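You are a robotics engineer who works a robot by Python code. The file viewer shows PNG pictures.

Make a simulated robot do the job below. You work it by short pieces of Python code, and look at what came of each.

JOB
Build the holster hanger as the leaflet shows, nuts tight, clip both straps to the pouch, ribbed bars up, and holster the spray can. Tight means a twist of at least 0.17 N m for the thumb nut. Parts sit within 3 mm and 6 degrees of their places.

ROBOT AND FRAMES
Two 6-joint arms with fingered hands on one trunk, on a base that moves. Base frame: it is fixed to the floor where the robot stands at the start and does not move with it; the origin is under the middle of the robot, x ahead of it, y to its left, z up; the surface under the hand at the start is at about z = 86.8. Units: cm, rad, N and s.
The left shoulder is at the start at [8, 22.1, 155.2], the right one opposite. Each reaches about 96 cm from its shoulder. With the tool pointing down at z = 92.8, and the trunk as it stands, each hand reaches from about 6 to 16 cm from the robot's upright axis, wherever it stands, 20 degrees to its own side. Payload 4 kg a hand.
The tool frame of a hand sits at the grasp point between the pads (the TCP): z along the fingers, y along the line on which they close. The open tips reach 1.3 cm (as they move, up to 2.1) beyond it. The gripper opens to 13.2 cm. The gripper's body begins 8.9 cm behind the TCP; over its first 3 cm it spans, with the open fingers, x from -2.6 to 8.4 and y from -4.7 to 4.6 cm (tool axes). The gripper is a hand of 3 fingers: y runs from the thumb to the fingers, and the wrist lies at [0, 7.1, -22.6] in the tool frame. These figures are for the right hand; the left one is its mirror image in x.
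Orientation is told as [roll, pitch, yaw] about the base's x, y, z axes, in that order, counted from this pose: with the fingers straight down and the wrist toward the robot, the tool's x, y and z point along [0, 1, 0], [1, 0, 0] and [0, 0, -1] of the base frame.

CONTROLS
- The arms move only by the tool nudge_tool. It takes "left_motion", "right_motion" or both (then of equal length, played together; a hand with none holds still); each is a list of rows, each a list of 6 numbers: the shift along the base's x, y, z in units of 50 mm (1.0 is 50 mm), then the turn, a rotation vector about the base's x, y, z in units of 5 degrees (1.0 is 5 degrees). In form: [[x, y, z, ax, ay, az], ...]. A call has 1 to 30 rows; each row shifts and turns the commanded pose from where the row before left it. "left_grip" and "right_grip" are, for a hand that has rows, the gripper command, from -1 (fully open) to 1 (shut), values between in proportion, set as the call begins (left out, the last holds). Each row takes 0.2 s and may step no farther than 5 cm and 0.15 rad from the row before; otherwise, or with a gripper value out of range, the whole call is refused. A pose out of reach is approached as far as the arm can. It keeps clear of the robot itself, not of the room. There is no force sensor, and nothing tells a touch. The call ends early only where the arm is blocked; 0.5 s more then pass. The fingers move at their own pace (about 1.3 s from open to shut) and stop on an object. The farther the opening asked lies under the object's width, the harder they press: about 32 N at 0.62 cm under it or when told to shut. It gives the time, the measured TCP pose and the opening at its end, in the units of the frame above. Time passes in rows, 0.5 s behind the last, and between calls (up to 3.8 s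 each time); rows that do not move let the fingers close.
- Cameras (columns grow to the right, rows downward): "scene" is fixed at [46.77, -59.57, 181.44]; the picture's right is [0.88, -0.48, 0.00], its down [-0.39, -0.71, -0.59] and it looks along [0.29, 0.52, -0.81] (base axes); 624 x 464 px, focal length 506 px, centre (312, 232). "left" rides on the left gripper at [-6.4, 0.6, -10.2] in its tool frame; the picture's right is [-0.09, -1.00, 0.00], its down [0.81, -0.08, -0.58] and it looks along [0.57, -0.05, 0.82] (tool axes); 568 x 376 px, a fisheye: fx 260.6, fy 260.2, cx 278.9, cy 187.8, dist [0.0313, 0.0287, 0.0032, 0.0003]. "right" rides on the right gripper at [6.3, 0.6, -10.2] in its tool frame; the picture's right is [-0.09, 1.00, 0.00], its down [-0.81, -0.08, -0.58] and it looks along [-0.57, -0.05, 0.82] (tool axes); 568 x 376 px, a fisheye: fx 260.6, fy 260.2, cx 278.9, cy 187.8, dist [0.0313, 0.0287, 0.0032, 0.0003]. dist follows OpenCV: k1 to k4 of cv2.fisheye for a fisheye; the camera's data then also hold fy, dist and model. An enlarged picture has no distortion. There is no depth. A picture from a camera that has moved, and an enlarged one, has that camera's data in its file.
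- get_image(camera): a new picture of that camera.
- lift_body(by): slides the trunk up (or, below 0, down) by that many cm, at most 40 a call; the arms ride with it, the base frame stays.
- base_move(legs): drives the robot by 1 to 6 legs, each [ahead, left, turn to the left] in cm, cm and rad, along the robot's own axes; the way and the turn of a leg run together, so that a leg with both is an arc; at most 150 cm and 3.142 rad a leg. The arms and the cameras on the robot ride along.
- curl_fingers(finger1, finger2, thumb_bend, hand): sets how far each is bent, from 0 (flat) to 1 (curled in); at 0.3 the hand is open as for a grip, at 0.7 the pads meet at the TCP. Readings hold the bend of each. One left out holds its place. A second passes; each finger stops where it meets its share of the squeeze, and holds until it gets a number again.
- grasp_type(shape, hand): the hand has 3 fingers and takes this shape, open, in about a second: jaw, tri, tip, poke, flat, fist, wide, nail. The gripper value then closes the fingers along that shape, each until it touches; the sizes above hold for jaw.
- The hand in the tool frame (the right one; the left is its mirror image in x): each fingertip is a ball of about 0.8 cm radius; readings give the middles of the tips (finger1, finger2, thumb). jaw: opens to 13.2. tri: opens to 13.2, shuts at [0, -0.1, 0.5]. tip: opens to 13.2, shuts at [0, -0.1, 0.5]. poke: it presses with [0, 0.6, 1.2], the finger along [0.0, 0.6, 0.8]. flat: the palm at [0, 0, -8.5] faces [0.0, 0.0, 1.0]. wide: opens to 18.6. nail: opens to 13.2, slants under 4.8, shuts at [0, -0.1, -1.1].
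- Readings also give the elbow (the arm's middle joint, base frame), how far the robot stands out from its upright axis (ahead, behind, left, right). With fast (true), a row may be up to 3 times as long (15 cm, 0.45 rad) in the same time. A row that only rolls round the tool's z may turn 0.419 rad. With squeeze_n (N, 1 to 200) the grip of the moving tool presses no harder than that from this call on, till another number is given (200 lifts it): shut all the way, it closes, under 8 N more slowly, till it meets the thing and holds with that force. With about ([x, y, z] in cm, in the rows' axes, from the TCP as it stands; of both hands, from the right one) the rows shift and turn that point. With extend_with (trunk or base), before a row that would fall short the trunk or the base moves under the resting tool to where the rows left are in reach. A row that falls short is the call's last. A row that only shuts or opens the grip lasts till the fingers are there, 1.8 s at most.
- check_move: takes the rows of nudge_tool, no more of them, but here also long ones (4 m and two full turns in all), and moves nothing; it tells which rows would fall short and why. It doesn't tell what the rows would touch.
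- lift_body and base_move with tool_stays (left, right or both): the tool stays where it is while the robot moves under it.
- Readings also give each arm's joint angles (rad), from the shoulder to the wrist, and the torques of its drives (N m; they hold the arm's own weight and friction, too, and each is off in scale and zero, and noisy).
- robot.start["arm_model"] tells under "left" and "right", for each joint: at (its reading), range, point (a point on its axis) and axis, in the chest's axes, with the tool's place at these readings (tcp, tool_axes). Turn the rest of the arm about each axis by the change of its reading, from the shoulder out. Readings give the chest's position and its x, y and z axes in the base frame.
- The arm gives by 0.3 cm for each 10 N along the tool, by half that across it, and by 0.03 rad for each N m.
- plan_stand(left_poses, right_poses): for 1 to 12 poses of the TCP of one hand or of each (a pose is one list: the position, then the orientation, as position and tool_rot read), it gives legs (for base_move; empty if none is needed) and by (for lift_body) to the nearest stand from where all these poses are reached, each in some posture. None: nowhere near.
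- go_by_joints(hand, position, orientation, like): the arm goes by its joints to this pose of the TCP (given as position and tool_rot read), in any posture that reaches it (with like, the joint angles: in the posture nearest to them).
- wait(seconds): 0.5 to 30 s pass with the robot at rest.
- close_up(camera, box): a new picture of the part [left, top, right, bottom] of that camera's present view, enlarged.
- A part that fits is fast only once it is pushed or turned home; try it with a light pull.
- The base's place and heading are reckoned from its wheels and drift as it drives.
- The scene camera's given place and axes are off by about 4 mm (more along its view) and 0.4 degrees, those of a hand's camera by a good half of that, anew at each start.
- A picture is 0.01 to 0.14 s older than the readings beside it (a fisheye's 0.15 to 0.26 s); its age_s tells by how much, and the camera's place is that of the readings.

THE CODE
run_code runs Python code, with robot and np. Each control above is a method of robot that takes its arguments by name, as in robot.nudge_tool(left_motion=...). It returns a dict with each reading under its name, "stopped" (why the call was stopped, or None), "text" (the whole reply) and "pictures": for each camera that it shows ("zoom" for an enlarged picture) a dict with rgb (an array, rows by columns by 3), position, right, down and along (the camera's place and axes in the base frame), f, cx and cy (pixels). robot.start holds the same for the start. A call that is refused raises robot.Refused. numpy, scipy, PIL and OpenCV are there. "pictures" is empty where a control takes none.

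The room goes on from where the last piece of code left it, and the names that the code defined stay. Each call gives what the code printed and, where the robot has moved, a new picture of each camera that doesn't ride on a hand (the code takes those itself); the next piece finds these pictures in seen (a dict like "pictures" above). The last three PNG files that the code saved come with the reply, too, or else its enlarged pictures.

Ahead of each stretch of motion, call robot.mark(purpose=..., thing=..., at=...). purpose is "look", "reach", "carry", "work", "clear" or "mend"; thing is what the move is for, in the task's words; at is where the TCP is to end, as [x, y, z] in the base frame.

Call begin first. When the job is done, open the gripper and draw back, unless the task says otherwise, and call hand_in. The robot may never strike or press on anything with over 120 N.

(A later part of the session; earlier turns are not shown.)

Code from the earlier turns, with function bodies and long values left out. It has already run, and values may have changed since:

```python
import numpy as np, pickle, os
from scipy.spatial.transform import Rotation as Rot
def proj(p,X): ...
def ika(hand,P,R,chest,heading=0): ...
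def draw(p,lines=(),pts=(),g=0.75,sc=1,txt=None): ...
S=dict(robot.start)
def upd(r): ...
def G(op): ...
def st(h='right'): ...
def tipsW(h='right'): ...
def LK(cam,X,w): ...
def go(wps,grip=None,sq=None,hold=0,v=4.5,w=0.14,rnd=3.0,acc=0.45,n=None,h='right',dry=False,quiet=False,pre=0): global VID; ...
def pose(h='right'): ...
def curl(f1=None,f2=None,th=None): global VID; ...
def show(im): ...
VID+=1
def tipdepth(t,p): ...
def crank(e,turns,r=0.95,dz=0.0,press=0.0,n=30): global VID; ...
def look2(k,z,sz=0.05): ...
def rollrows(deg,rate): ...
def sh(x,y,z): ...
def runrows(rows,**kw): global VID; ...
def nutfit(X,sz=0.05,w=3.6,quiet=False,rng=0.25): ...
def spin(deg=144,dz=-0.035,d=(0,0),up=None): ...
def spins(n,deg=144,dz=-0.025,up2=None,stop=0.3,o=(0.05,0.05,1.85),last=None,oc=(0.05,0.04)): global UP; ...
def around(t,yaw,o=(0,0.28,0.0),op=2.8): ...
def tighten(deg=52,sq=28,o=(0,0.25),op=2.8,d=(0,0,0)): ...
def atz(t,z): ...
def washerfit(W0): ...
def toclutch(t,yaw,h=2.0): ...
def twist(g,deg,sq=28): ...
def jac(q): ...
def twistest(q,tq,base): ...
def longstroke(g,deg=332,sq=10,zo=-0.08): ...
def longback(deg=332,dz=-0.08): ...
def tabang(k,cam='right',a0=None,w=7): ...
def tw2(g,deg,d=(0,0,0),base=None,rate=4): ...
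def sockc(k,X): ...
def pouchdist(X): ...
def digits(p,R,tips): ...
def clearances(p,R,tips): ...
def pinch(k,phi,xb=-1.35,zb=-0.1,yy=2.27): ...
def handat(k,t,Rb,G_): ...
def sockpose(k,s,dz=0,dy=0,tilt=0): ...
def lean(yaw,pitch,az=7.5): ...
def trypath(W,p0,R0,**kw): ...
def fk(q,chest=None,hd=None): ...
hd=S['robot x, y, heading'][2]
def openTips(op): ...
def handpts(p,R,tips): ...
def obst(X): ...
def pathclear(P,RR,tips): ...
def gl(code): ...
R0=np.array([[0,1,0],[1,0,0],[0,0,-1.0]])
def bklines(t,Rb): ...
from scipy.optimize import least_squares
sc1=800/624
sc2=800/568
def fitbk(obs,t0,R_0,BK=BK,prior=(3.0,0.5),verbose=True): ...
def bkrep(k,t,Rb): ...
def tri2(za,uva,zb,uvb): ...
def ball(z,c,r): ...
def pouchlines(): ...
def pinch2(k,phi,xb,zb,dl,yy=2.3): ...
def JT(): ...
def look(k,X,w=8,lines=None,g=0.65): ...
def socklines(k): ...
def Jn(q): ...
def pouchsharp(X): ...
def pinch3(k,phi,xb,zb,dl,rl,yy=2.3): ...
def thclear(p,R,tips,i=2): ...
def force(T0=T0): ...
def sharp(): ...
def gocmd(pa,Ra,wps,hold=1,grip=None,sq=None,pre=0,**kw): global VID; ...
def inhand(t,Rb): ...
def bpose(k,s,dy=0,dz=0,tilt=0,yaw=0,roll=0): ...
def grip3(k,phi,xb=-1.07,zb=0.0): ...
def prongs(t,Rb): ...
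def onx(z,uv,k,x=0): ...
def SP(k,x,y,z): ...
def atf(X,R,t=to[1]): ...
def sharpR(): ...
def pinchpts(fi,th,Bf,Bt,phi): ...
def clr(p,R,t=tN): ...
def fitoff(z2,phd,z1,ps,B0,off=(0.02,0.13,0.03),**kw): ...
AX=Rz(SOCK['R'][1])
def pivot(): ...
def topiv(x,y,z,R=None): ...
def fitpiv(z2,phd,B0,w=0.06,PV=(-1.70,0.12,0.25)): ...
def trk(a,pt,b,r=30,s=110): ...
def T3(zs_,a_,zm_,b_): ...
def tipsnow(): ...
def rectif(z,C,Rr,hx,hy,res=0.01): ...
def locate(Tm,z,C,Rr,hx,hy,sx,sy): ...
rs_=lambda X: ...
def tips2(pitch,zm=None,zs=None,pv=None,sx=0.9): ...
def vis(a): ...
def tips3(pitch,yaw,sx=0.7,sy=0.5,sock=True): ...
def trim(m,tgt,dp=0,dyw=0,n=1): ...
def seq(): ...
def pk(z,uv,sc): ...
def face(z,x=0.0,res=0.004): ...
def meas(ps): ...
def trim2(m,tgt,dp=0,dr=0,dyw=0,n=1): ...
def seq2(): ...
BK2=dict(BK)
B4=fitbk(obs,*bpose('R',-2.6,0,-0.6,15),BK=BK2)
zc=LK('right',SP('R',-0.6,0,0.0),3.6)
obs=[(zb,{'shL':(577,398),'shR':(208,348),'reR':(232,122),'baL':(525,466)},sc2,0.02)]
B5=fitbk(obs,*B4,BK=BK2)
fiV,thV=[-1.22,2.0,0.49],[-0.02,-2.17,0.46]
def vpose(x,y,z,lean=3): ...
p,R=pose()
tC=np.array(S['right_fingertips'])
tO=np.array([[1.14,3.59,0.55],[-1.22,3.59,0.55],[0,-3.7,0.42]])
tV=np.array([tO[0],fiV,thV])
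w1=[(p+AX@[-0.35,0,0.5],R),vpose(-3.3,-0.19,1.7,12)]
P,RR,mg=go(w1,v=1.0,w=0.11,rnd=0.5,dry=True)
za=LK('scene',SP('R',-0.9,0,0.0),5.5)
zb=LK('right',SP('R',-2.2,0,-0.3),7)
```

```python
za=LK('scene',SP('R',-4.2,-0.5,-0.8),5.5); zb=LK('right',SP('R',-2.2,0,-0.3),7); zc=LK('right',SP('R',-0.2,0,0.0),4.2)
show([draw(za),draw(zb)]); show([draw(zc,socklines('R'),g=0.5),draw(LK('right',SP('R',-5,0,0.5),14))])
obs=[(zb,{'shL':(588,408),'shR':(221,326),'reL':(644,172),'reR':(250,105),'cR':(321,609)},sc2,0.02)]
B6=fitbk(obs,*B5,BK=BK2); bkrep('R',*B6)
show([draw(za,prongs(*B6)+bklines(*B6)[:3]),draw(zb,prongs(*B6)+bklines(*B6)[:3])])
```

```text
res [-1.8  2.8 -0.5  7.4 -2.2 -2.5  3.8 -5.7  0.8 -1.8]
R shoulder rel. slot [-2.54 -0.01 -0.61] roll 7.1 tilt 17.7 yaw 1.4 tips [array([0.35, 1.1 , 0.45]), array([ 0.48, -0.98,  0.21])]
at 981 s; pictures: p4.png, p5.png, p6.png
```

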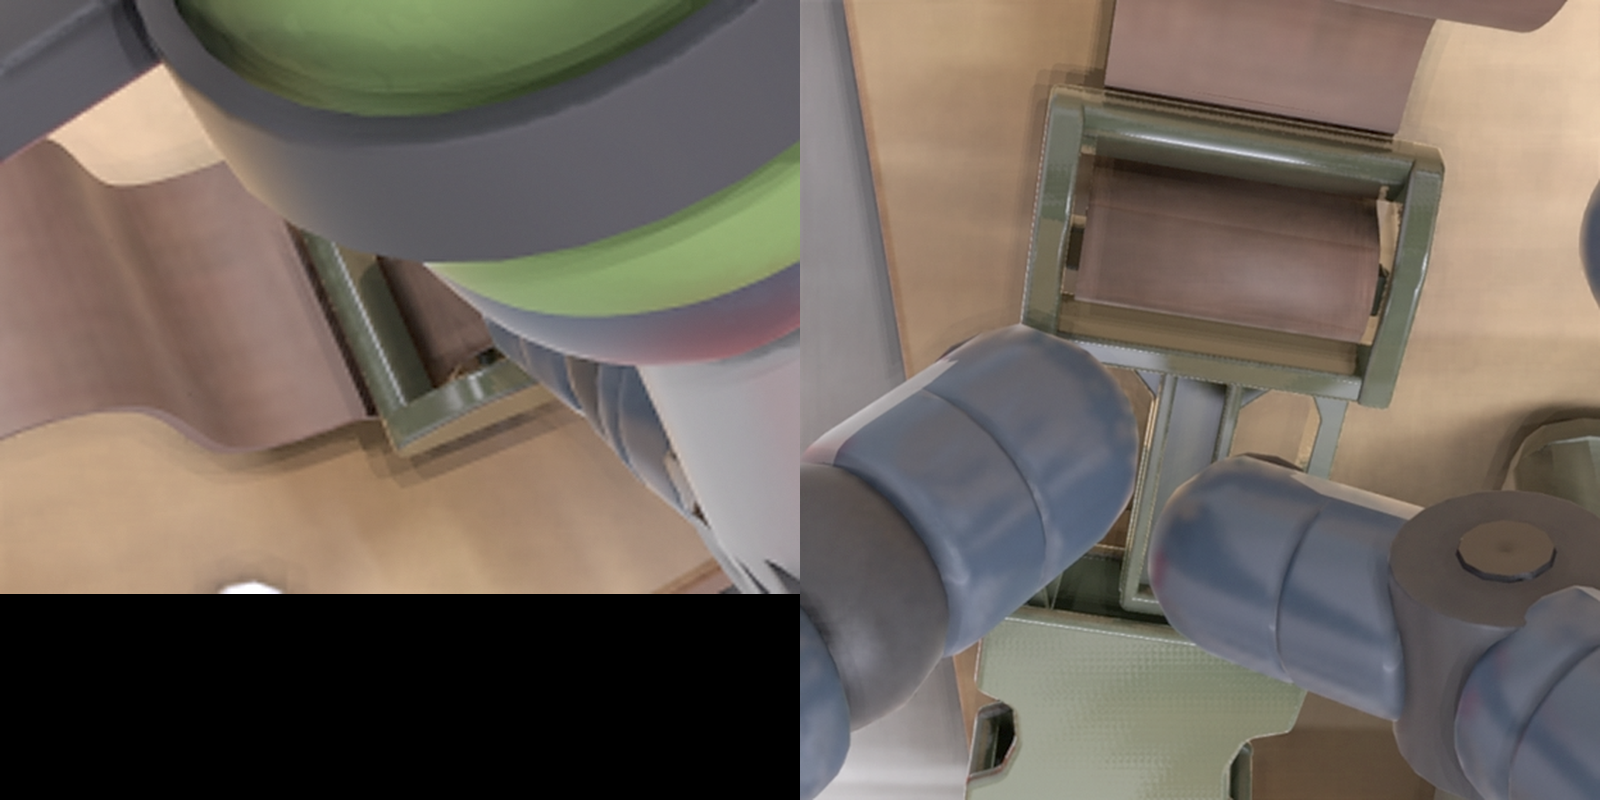

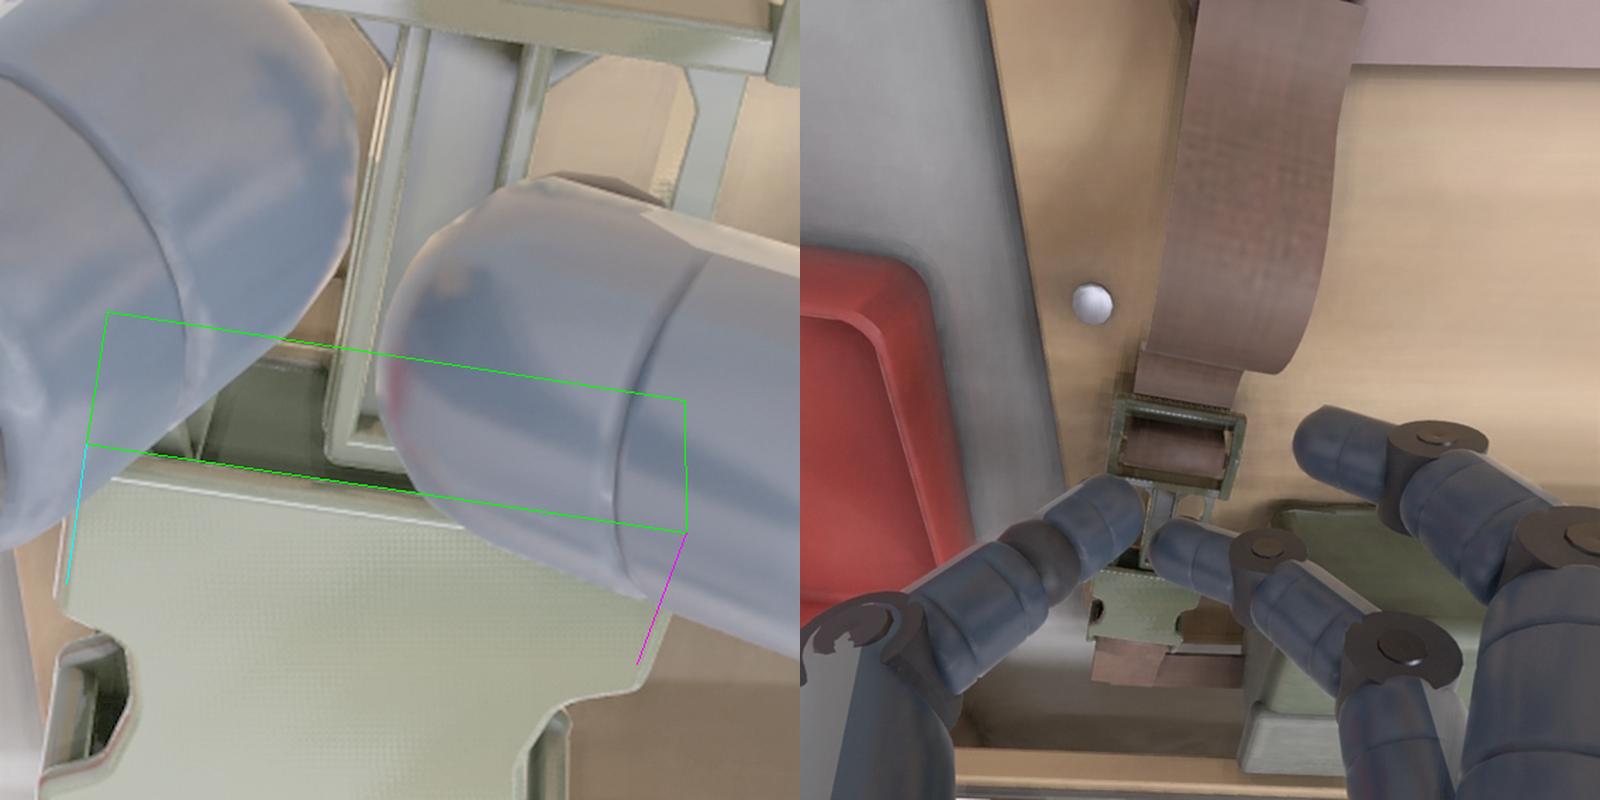

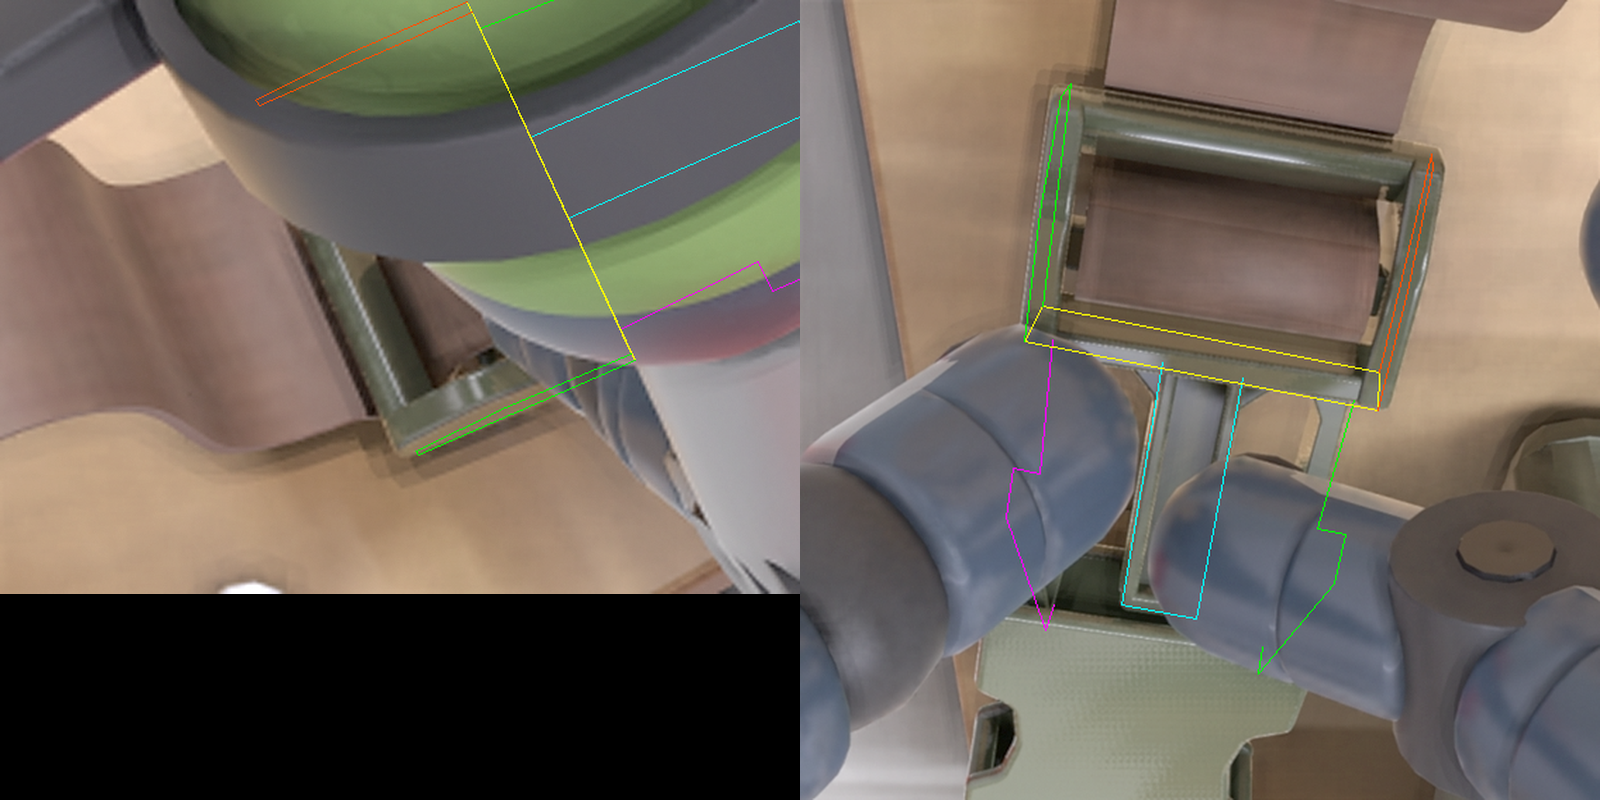

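```python
zz=dict(za); zz['position']=np.array(za['position'])-np.array([0,0.05,0.05])
obs=[(zb,{'shL':(588,408),'reL':(644,170),'reR':(249,105),'cR':(321,609),'kL':(624,255),'kR':(238,200),'jL':(440,385),'jR':(362,377)},sc2,0.02),(zz,{'reR':(398,446),'kR':(480,400)},sc1,0.025)]
B6=fitbk(obs,*B5,BK=BK2); bkrep('R',*B6)
print(T3(za,np.array((398,446))/sc1,zb,np.array((249,105))/sc2))
print('tail',[(sockc('R',B6[0]+B6[1]@[-2.15,y_,z_])+[0,0,0.475]).round(2) for y_ in (1.63,-1.63) for z_ in (0.05,-0.47)])
show([draw(za,prongs(*B6)+bklines(*B6)[:3]),draw(zb,prongs(*B6)+bklines(*B6)[:3])])
```

```text
res [ 0.9  0.  -1.3 -5.8  1.4 -5.9 -0.6  2.9 -3.1  9.8  0.2  7.2  2.8 -2.8  0.6 -4.8 -1.8  2.   2.2 -1. ]
R shoulder rel. slot [-2.73 -0.06 -0.38] roll -0.1 tilt 18.3 yaw 0.9 tips [array([0.2 , 1.04, 0.6 ]), array([ 0.23, -1.06,  0.6 ])]
(array([-4.793, -1.736, -0.739]), np.float64(0.0395781888558105))
tail [array([-4.81,  1.54, -1.01]), array([-4.64,  1.54, -1.5 ]), array([-4.76, -1.72, -1.  ]), array([-4.59, -1.72, -1.5 ])]
at 981 s; pictures: p7.png
```

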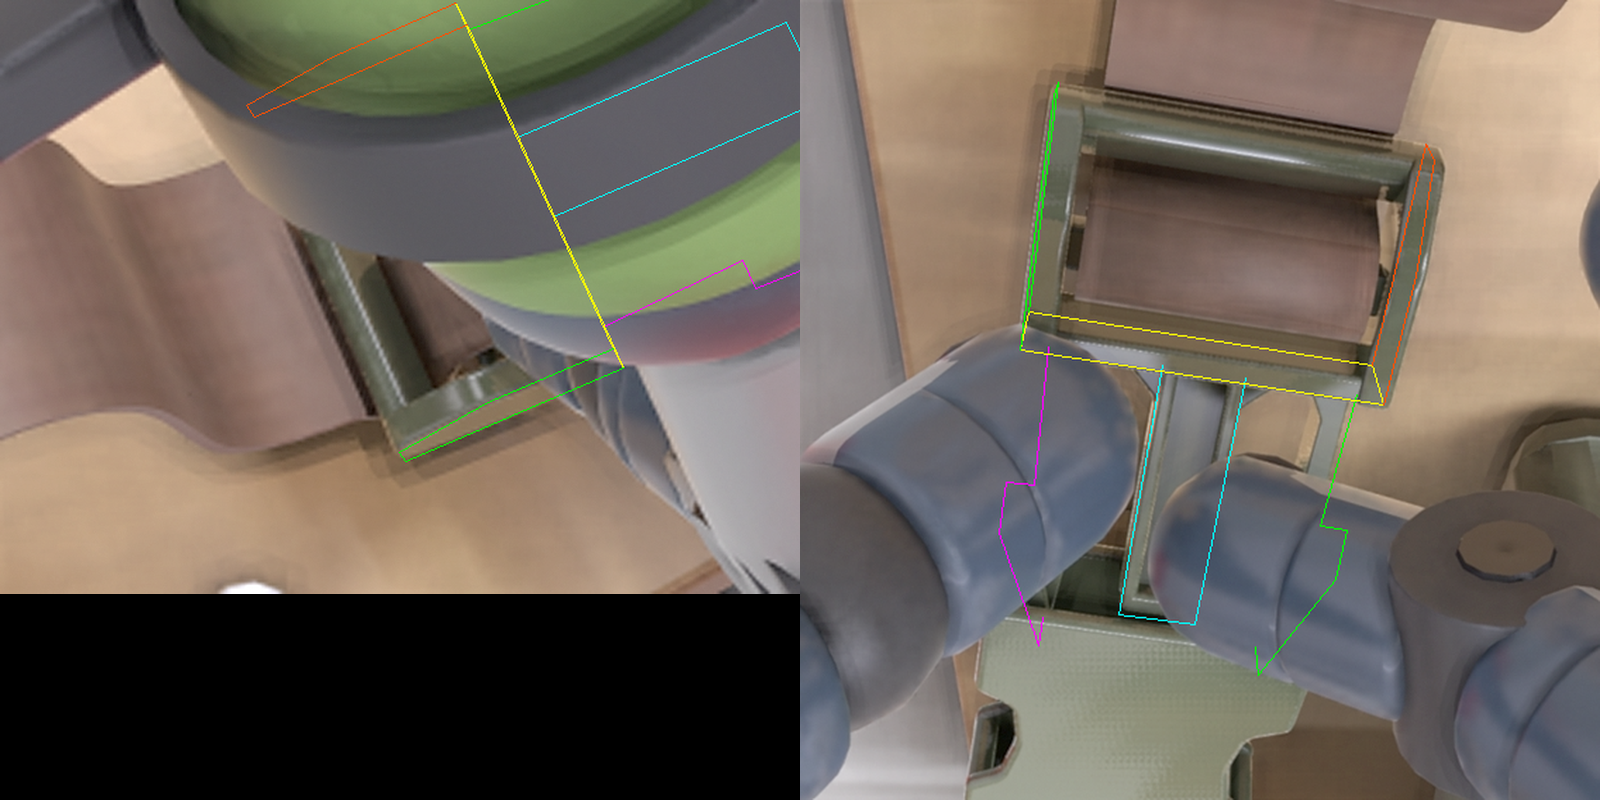

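```python
def fitin(obs,x0=(-2.5,-0.1,-0.5,12,0,0),ztip=0.2):
    def rs(x):
        t,Rb=bpose('R',*x); o=[]
        for z,pts,sc,wt_ in obs:
            for k,uv in pts.items():
                X=t+Rb@BK2[k]; o+=list((proj(z,X)[0]-np.array(uv)/sc)*np.linalg.norm(X-z['position'])/z['f']/wt_)
        return np.r_[o,x[5]/1.0,((sockc('R',t+Rb@[3.0,0,0])[2]+0.475)-ztip)/0.04]
    s_=least_squares(rs,x0); print('res',s_.fun.round(1)); b=bpose('R',*s_.x); bkrep('R',*b); return b
obs=[(zb,{'shL':(588,408),'reL':(644,170),'reR':(249,105),'cR':(321,609)},sc2,0.02)]
B6=fitin(obs); B6b=fitin(obs+[(zz,{'reR':(398,446)},sc1,0.04)])
for b in (B6,B6b): print('tail',[(sockc('R',b[0]+b[1]@[-2.15,y_,z_])+[0,0,0.475]).round(2) for y_ in (1.63,-1.63) for z_ in (0.05,-0.47)])
show([draw(za,prongs(*B6)+bklines(*B6)[:3]),draw(zb,prongs(*B6)+bklines(*B6)[:3])])
```

```text
res [-0.1  2.2 -1.4 -1.1  0.9  0.1  0.6 -1.6 -0.8  1.1]
R shoulder rel. slot [-2.62 -0.04 -0.46] roll -0.8 tilt 13.5 yaw 1.1 tips [array([0.37, 1.07, 0.25]), array([ 0.41, -1.03,  0.28])]
res [-0.   2.2 -1.3 -1.2  0.8  0.   0.5 -1.8  0.4 -0.4 -0.9  1.3]
R shoulder rel. slot [-2.64 -0.04 -0.44] roll -0.9 tilt 13.3 yaw 1.1 tips [array([0.36, 1.06, 0.26]), array([ 0.4 , -1.04,  0.29])]
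tail [array([-4.75,  1.55, -0.93]), array([-4.63,  1.54, -1.44]), array([-4.7 , -1.71, -0.89]), array([-4.58, -1.72, -1.39])]
tail [array([-4.77,  1.54, -0.91]), array([-4.65,  1.54, -1.42]), array([-4.71, -1.71, -0.86]), array([-4.59, -1.72, -1.37])]
at 981 s; pictures: p8.png
```

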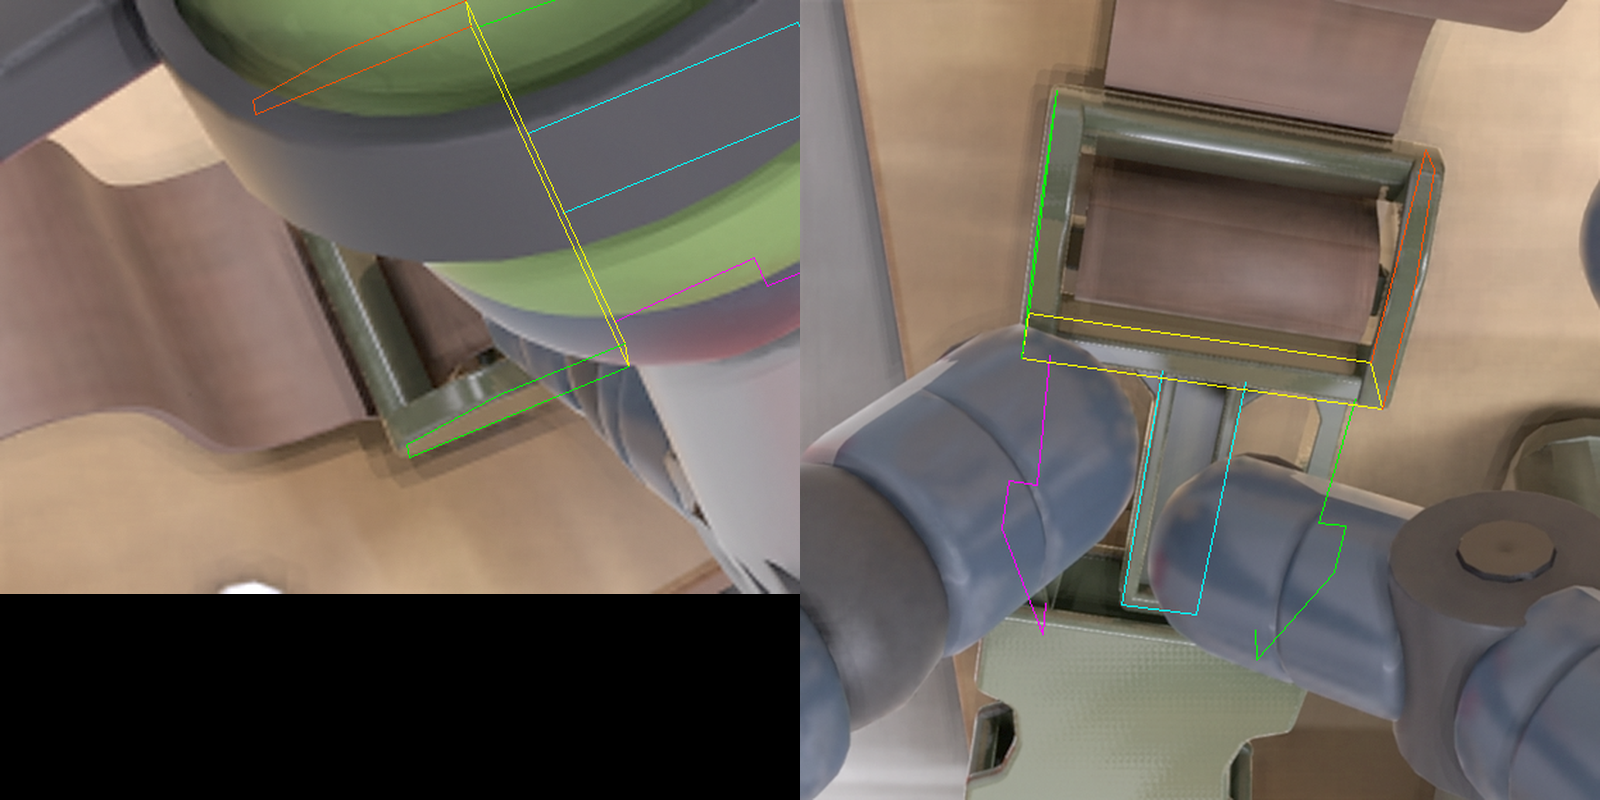

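```python
w2=[vpose(-4.4,-0.08,0.9,7),vpose(-5.32,-0.08,-0.4,2),vpose(-5.32,-0.08,-1.03,2)]
go(w2,grip=G(5.4),sq=200,pre=2,v=[1.0,1.0,0.5],w=0.1,rnd=0.5,hold=1); st(); print(JT())
za=LK('scene',SP('R',-4.2,-0.5,-0.8),7); zb=LK('right',SP('R',-3.8,0,-0.8),9); tw=tipsW()
show([draw(za),draw(zb)]); show([draw(z,bklines(*B6)[:3]+[ball(z,c,r) for c,r in zip(tw,(0.84,0.84,0.93))]) for z in (za,zb)])
print([ (sockc('R',t)+[0,0,0.475]).round(2) for t in tipsW()])
```

```text
rows 9 margin 0.84 can 31.5 every row is in reach
t=983.4 at [ 75.443 -43.689  88.786] err [ 0.037  0.037 -0.161] rot err [ 0.18  0.33 -0.08] yaw 93.5 open 5.45 chest z 153.41
t=983.4 [ 75.443 -43.689  88.786] rpy [-1.72 -0.06 93.51] open 5.45 tips [[1.22, 3.51, 0.45], [-1.21, 3.55, 0.45], [0.03, -3.51, 0.46]] bend [0.54, 0.54, 0.53] chest [14.69, 10.85, 153.41]
[ 0.58 18.02 -0.09  6.54 -0.39  0.27 -0.15]
[array([-8.05,  2.86, -1.22]), array([-5.73,  3.57, -1.15]), array([-4.98, -3.56, -1.2 ])]
at 983 s; pictures: scene, p9.png, p10.png
```

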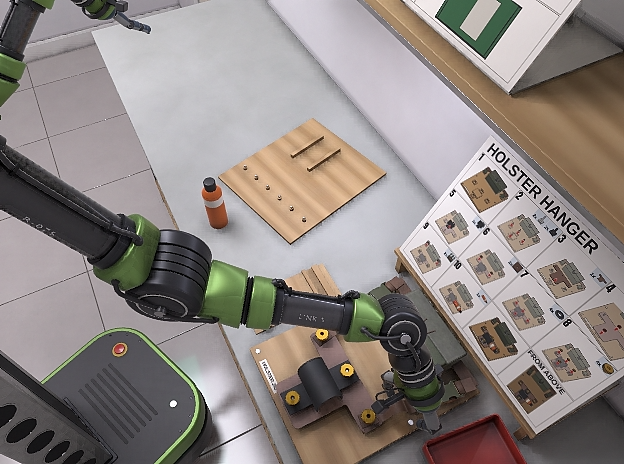

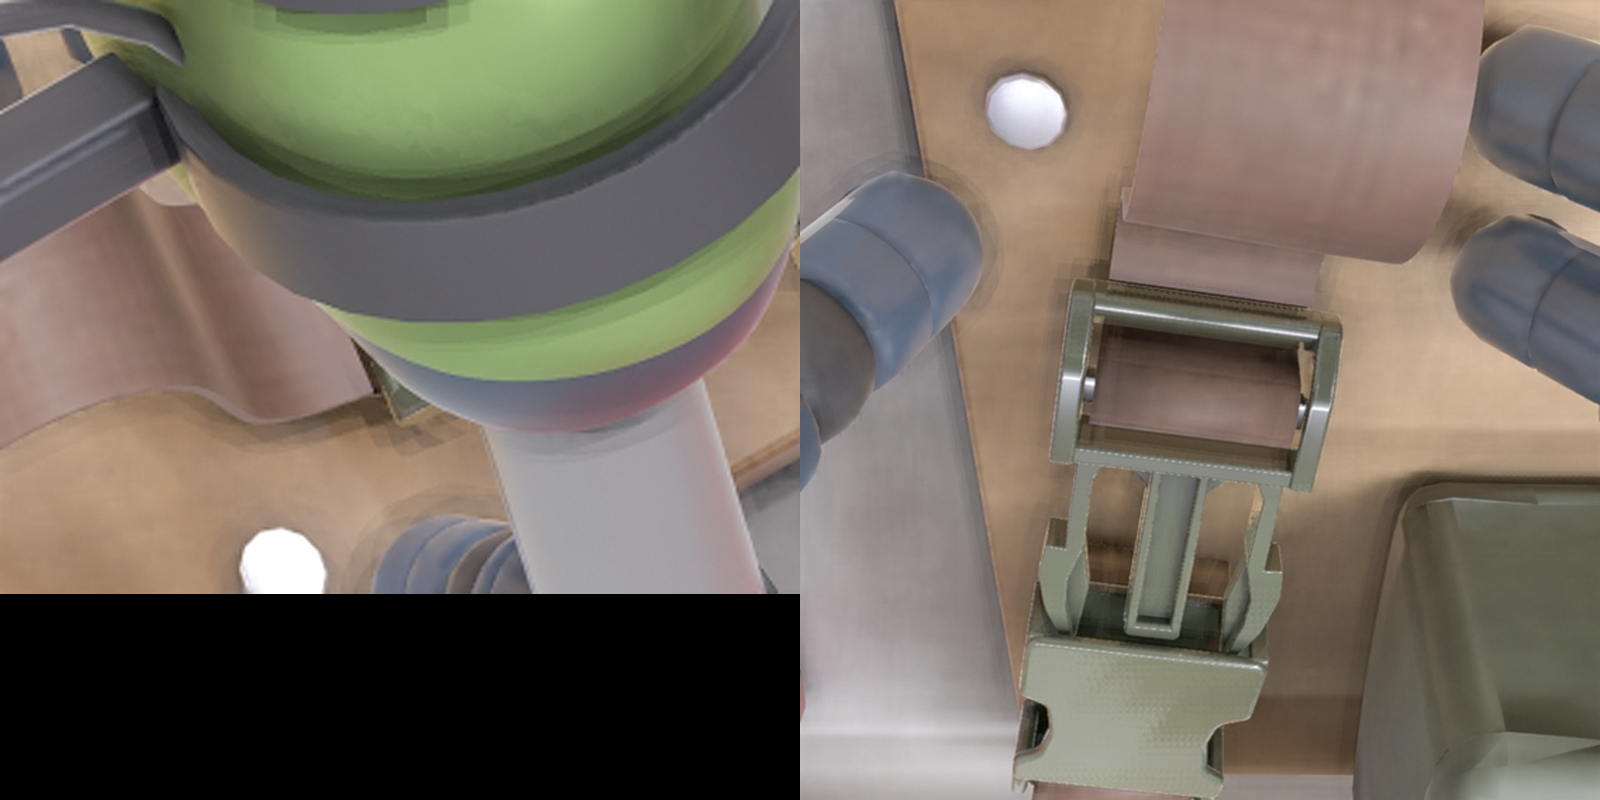

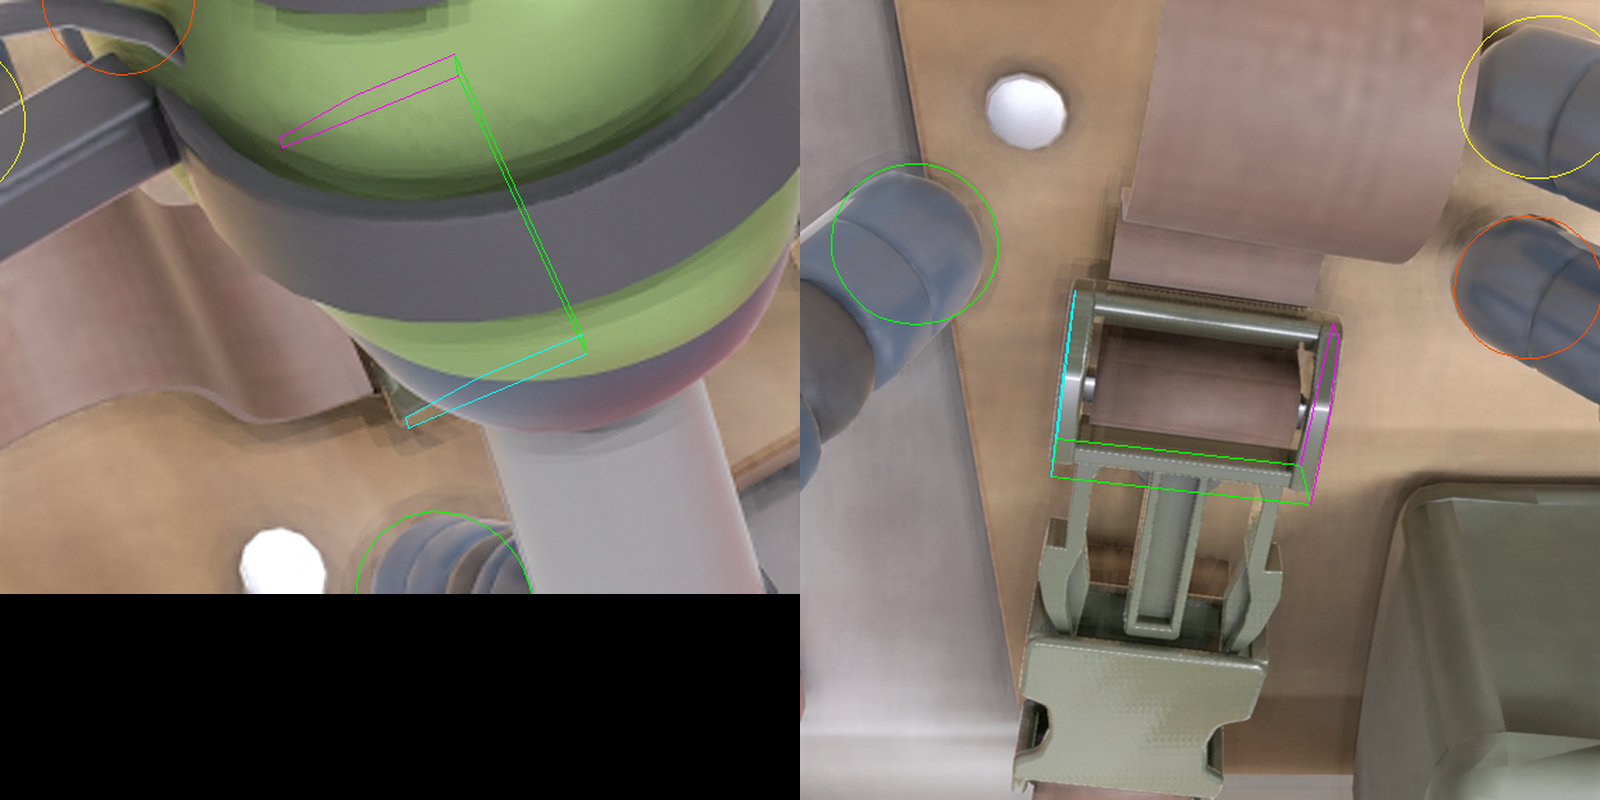

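```python
obs=[(zb,{'shL':(513,491),'shR':(249,462),'reL':(542,328),'reR':(270,291),'cR':(324,633),'cL':(377,639),'baL':(483,572),'baR':(240,546)},sc2,0.02)]
B7=fitbk(obs,*B6,BK=BK2); bkrep('R',*B7); B7=fitin(obs,ztip=0.13)
print('tail',[(sockc('R',B7[0]+B7[1]@[-2.15,y_,z_])+[0,0,0.475]).round(2) for y_ in (1.63,-1.63) for z_ in (0.05,-0.47)])
p,R=pose(); print([((p+R@np.array(t)-B7[0])@B7[1]).round(2) for t in (fiV,thV)])
zc=LK('right',SP('R',-0.2,0,0.0),4.2)
show([draw(zc,socklines('R'),g=0.5),draw(zb,prongs(*B7)+bklines(*B7)[:3]+[ball(zb,p+R@np.array(t),0.8) for t in (fiV,thV)])])
```

```text
res [-1.2  1.6 -0.8  0.9 -0.2 -1.4  1.  -0.9 -0.7 -0.3  0.4 -0.9  0.5  0.2  1.1  0.7]
R shoulder rel. slot [-2.68 -0.08 -0.64] roll -1.3 tilt 13.8 yaw 0.4 tips [array([0.33, 0.99, 0.08]), array([ 0.33, -1.11,  0.12])]
res [-1.1  1.8 -1.1  0.7 -0.  -1.5  0.7 -1.3 -0.7 -0.1  0.5 -0.6  0.7  0.6  1.   0.6 -0.9 -0.9]
R shoulder rel. slot [-2.7  -0.08 -0.62] roll -0.9 tilt 13.8 yaw 0.5 tips [array([0.31, 0.99, 0.1 ]), array([ 0.32, -1.11,  0.14])]
tail [array([-4.8 ,  1.53, -1.11]), array([-4.68,  1.52, -1.62]), array([-4.79, -1.73, -1.06]), array([-4.66, -1.74, -1.57])]
[array([-2.64,  2.19,  0.1 ]), array([-2.68, -2.15,  0.03])]
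at 983 s; pictures: p11.png
```

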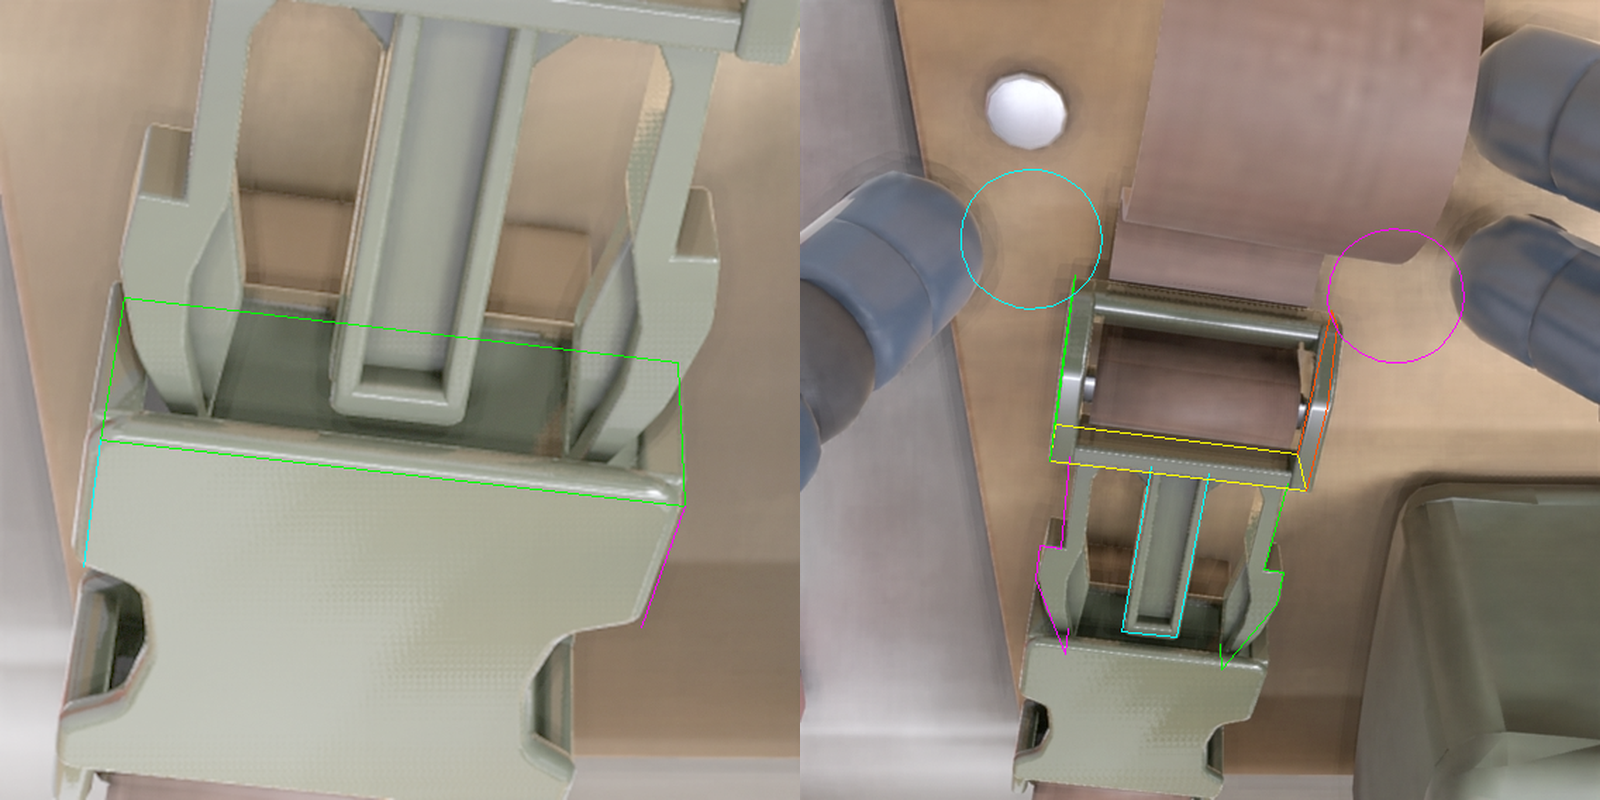

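```python
robot.mark(purpose='work',thing='strap buckle',at=list(map(float,vpose(-2.6,-0.08,-0.2,2)[0].round(1))))
curl(f2=0.626,th=0.624); print(JT()); T0=JT()
zb=LK('right',SP('R',-3.2,0,-0.8),8); tw=tipsW()
show([draw(zb),draw(zb,prongs(*B7)+bklines(*B7)[:3]+[ball(zb,c,r) for c,r in zip(tw,(0.84,0.8,0.85))])])
print([ (sockc('R',t)+[0,0,0.475]).round(2) for t in tipsW()],[((t-B7[0])@B7[1]).round(2) for t in tipsW()])
```

```text
t=984.2 [ 75.46  -43.712  88.787] rpy [-1.72  0.06 93.51] open 4.37 tips [[1.22, 3.51, 0.45], [-1.23, 2.03, 0.51], [0.01, -2.22, 0.42]] bend [0.54, 0.62, 0.61] chest [14.69, 10.85, 153.41]
[ 0.35 16.86 -0.23  6.72 -0.26  0.14 -0.11]
[array([-8.03,  2.85, -1.23]), array([-5.27,  2.1 , -1.21]), array([-5.29, -2.33, -1.16])] [array([-5.3 ,  2.96,  0.73]), array([-2.62,  2.2 ,  0.08]), array([-2.67, -2.23,  0.07])]
at 984 s; pictures: scene, p0.png
```

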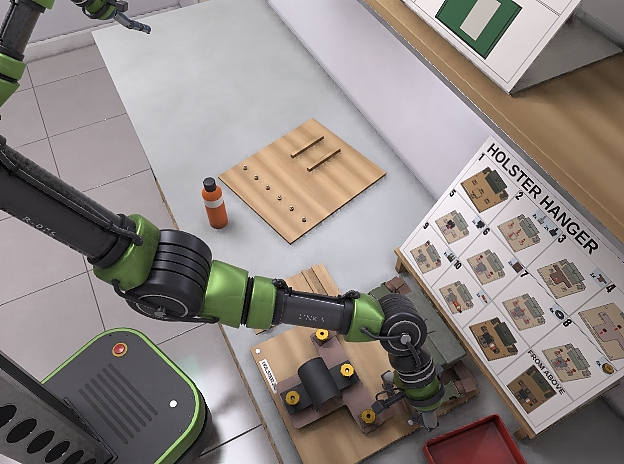

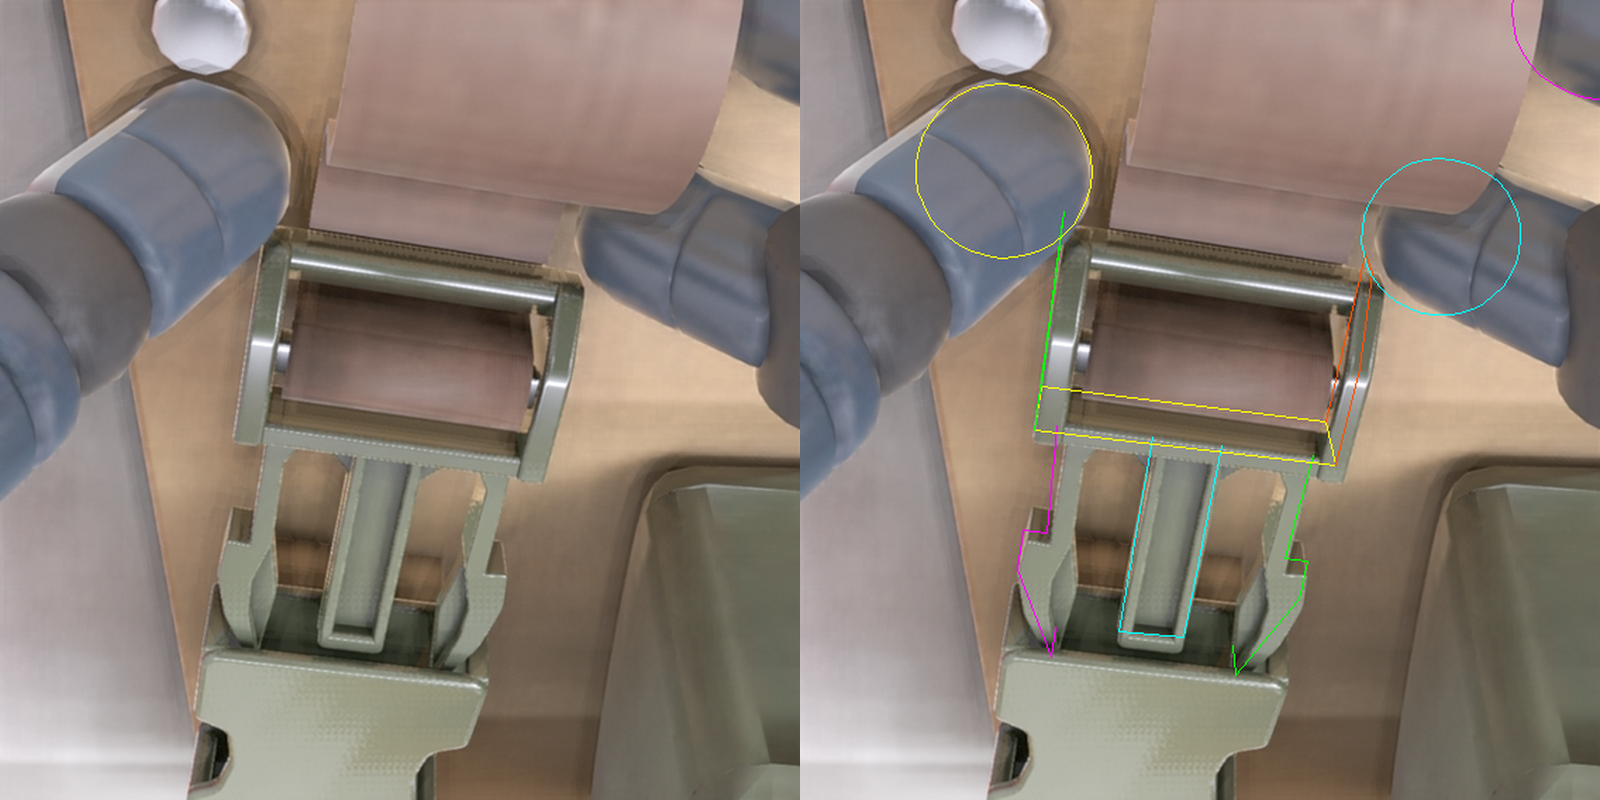

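```python
p,R=pose()
rows=np.array([[0.22,-0.08,0.0],[0.04,0,0.3],[0.0,0,0.5],[0.02,0,0.45],[0.25,0,0.08],[0.35,0.02,-0.08],[0,0,0]])
def srows(d): return [list(AX@np.array(r_)/5)+[0,0,0] for r_ in d]
upd(robot.nudge_tool(right_motion=srows(rows))); VID+=1; st(); print(JT(),(force(T0)[0]@AX).round(1))
zb=LK('right',SP('R',-2.4,0,-0.2),8); tw=tipsW(); zc=LK('right',SP('R',-0.2,0,0.0),4.2)
show([draw(zb),draw(zc,socklines('R'),g=0.55)])
print([ (sockc('R',t)+[0,0,0.475]).round(2) for t in tipsW()])
```

```text
t=986.3 [ 76.269 -43.98   90.115] rpy [-1.6  -0.06 93.51] open 4.36 tips [[1.22, 3.51, 0.45], [-1.24, 2.19, 0.49], [-0.02, -2.2, 0.38]] bend [0.54, 0.62, 0.62] chest [14.66, 10.86, 153.41]
[ 1.35 18.98 -0.28  7.46 -0.2   0.8   0.18] [-3.2  2.1  0.9]
[array([-7.18,  2.76,  0.1 ]), array([-4.46,  2.17,  0.14]), array([-4.42, -2.39,  0.21])]
at 986 s; pictures: scene, p1.png
```

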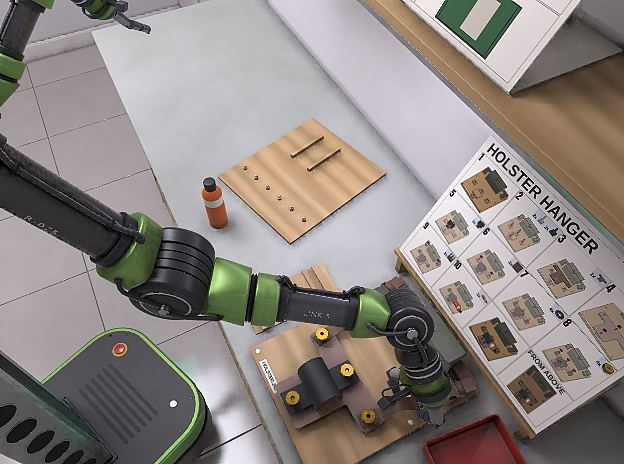

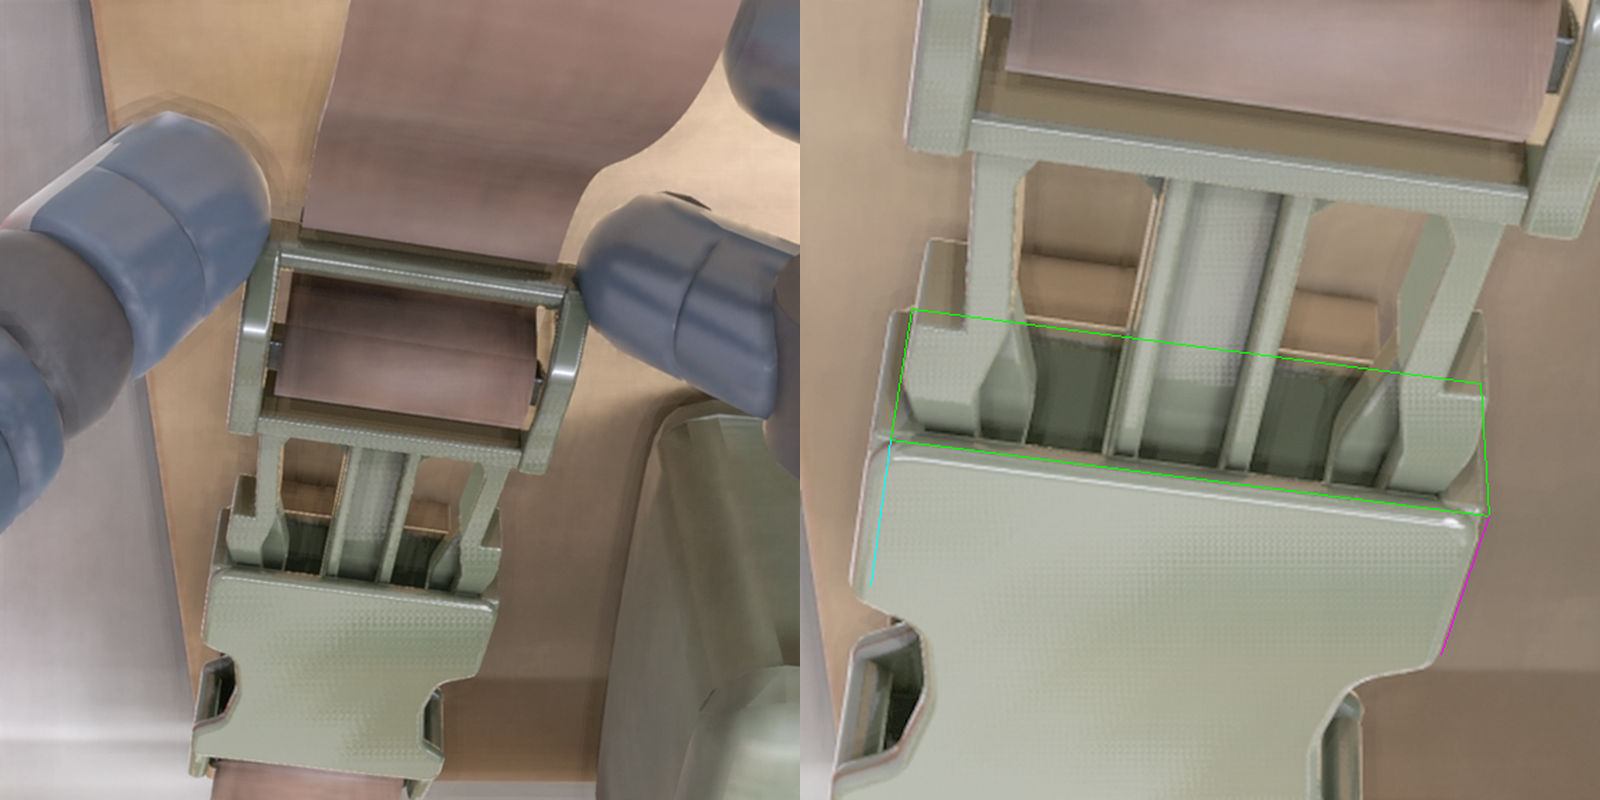

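```python
obs=[(zb,{'shL':(543,475),'shR':(228,432),'reL':(586,293),'reR':(253,245)},sc2,0.02),(zc,{'shL':(779,238),'shR':(106,149)},sc2,0.02)]
B8=fitin(obs,x0=(-2,-0.1,0,0,0,0),ztip=0.03)
print([((t-B8[0])@B8[1]).round(2) for t in tipsW()])
show([draw(zb,prongs(*B8)+bklines(*B8)[:3]),draw(LK('scene',SP('R',-1,0,0),12))])
p,R=pose(); print(clr(p+AX@[2.3,0,-0.1],R,np.array(S['right_fingertips'])))
```

```text
res [-0.1  0.1 -0.2  0.9  1.3 -1.2 -0.4 -1.4 -0.8  0.9  0.1  1.1  0.6 -1.3]
R shoulder rel. slot [-2.1  -0.08  0.03] roll 0.6 tilt -1.0 yaw 1.0 tips [array([ 0.98,  1.02, -0.01]), array([ 1.02, -1.08, -0.04])]
[array([-5.04,  2.93, -0.04]), array([-2.32,  2.29,  0.04]), array([-2.37, -2.27,  0.17])]
[np.float64(2.85), np.float64(0.33), np.float64(4.75)]
at 986 s; pictures: p2.png
```

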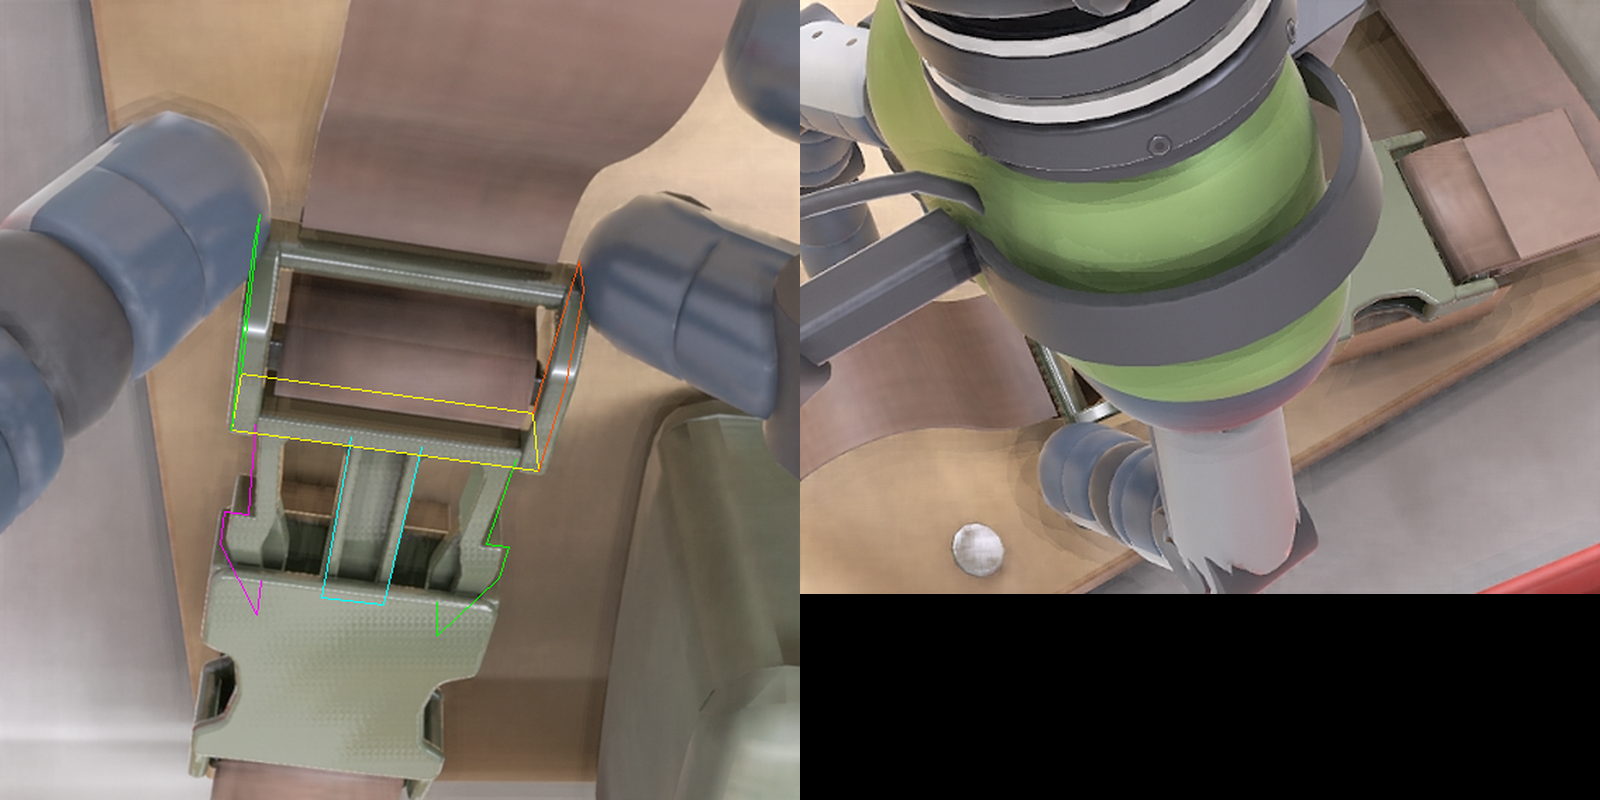

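```python
rows=np.array([[0.3,0,-0.06],[0.5,0,-0.06],[0.55,0,-0.02],[0.5,0,0],[0.35,0,0],[0,0,0]])
upd(robot.nudge_tool(right_motion=srows(rows))); VID+=1; st(); print(JT(),(force(T0)[0]@AX).round(1))
zb=LK('right',SP('R',-0.8,0,-0.2),8); tw=tipsW(); zc=LK('right',SP('R',1.0,0,0.0),4.2)
show([draw(zb),draw(zc,socklines('R'),g=0.55)])
print([ (sockc('R',t)+[0,0,0.475]).round(2) for t in tipsW()])
```

```text
t=988.2 [ 78.416 -44.512  90.025] rpy [-1.72  0.06 93.51] open 4.41 tips [[1.22, 3.51, 0.45], [-1.12, 2.26, 0.62], [-0.01, -2.34, 0.39]] bend [0.54, 0.61, 0.61] chest [14.71, 10.85, 153.41]
[ 1.19 19.63  0.07  6.87 -0.27  0.3  -0.14] [-0.5  0.7 -2.5]
[array([-4.97,  2.7 ,  0.01]), array([-2.37,  2.14, -0.09]), array([-2.18, -2.59,  0.11])]
at 988 s; pictures: scene, p3.png
```

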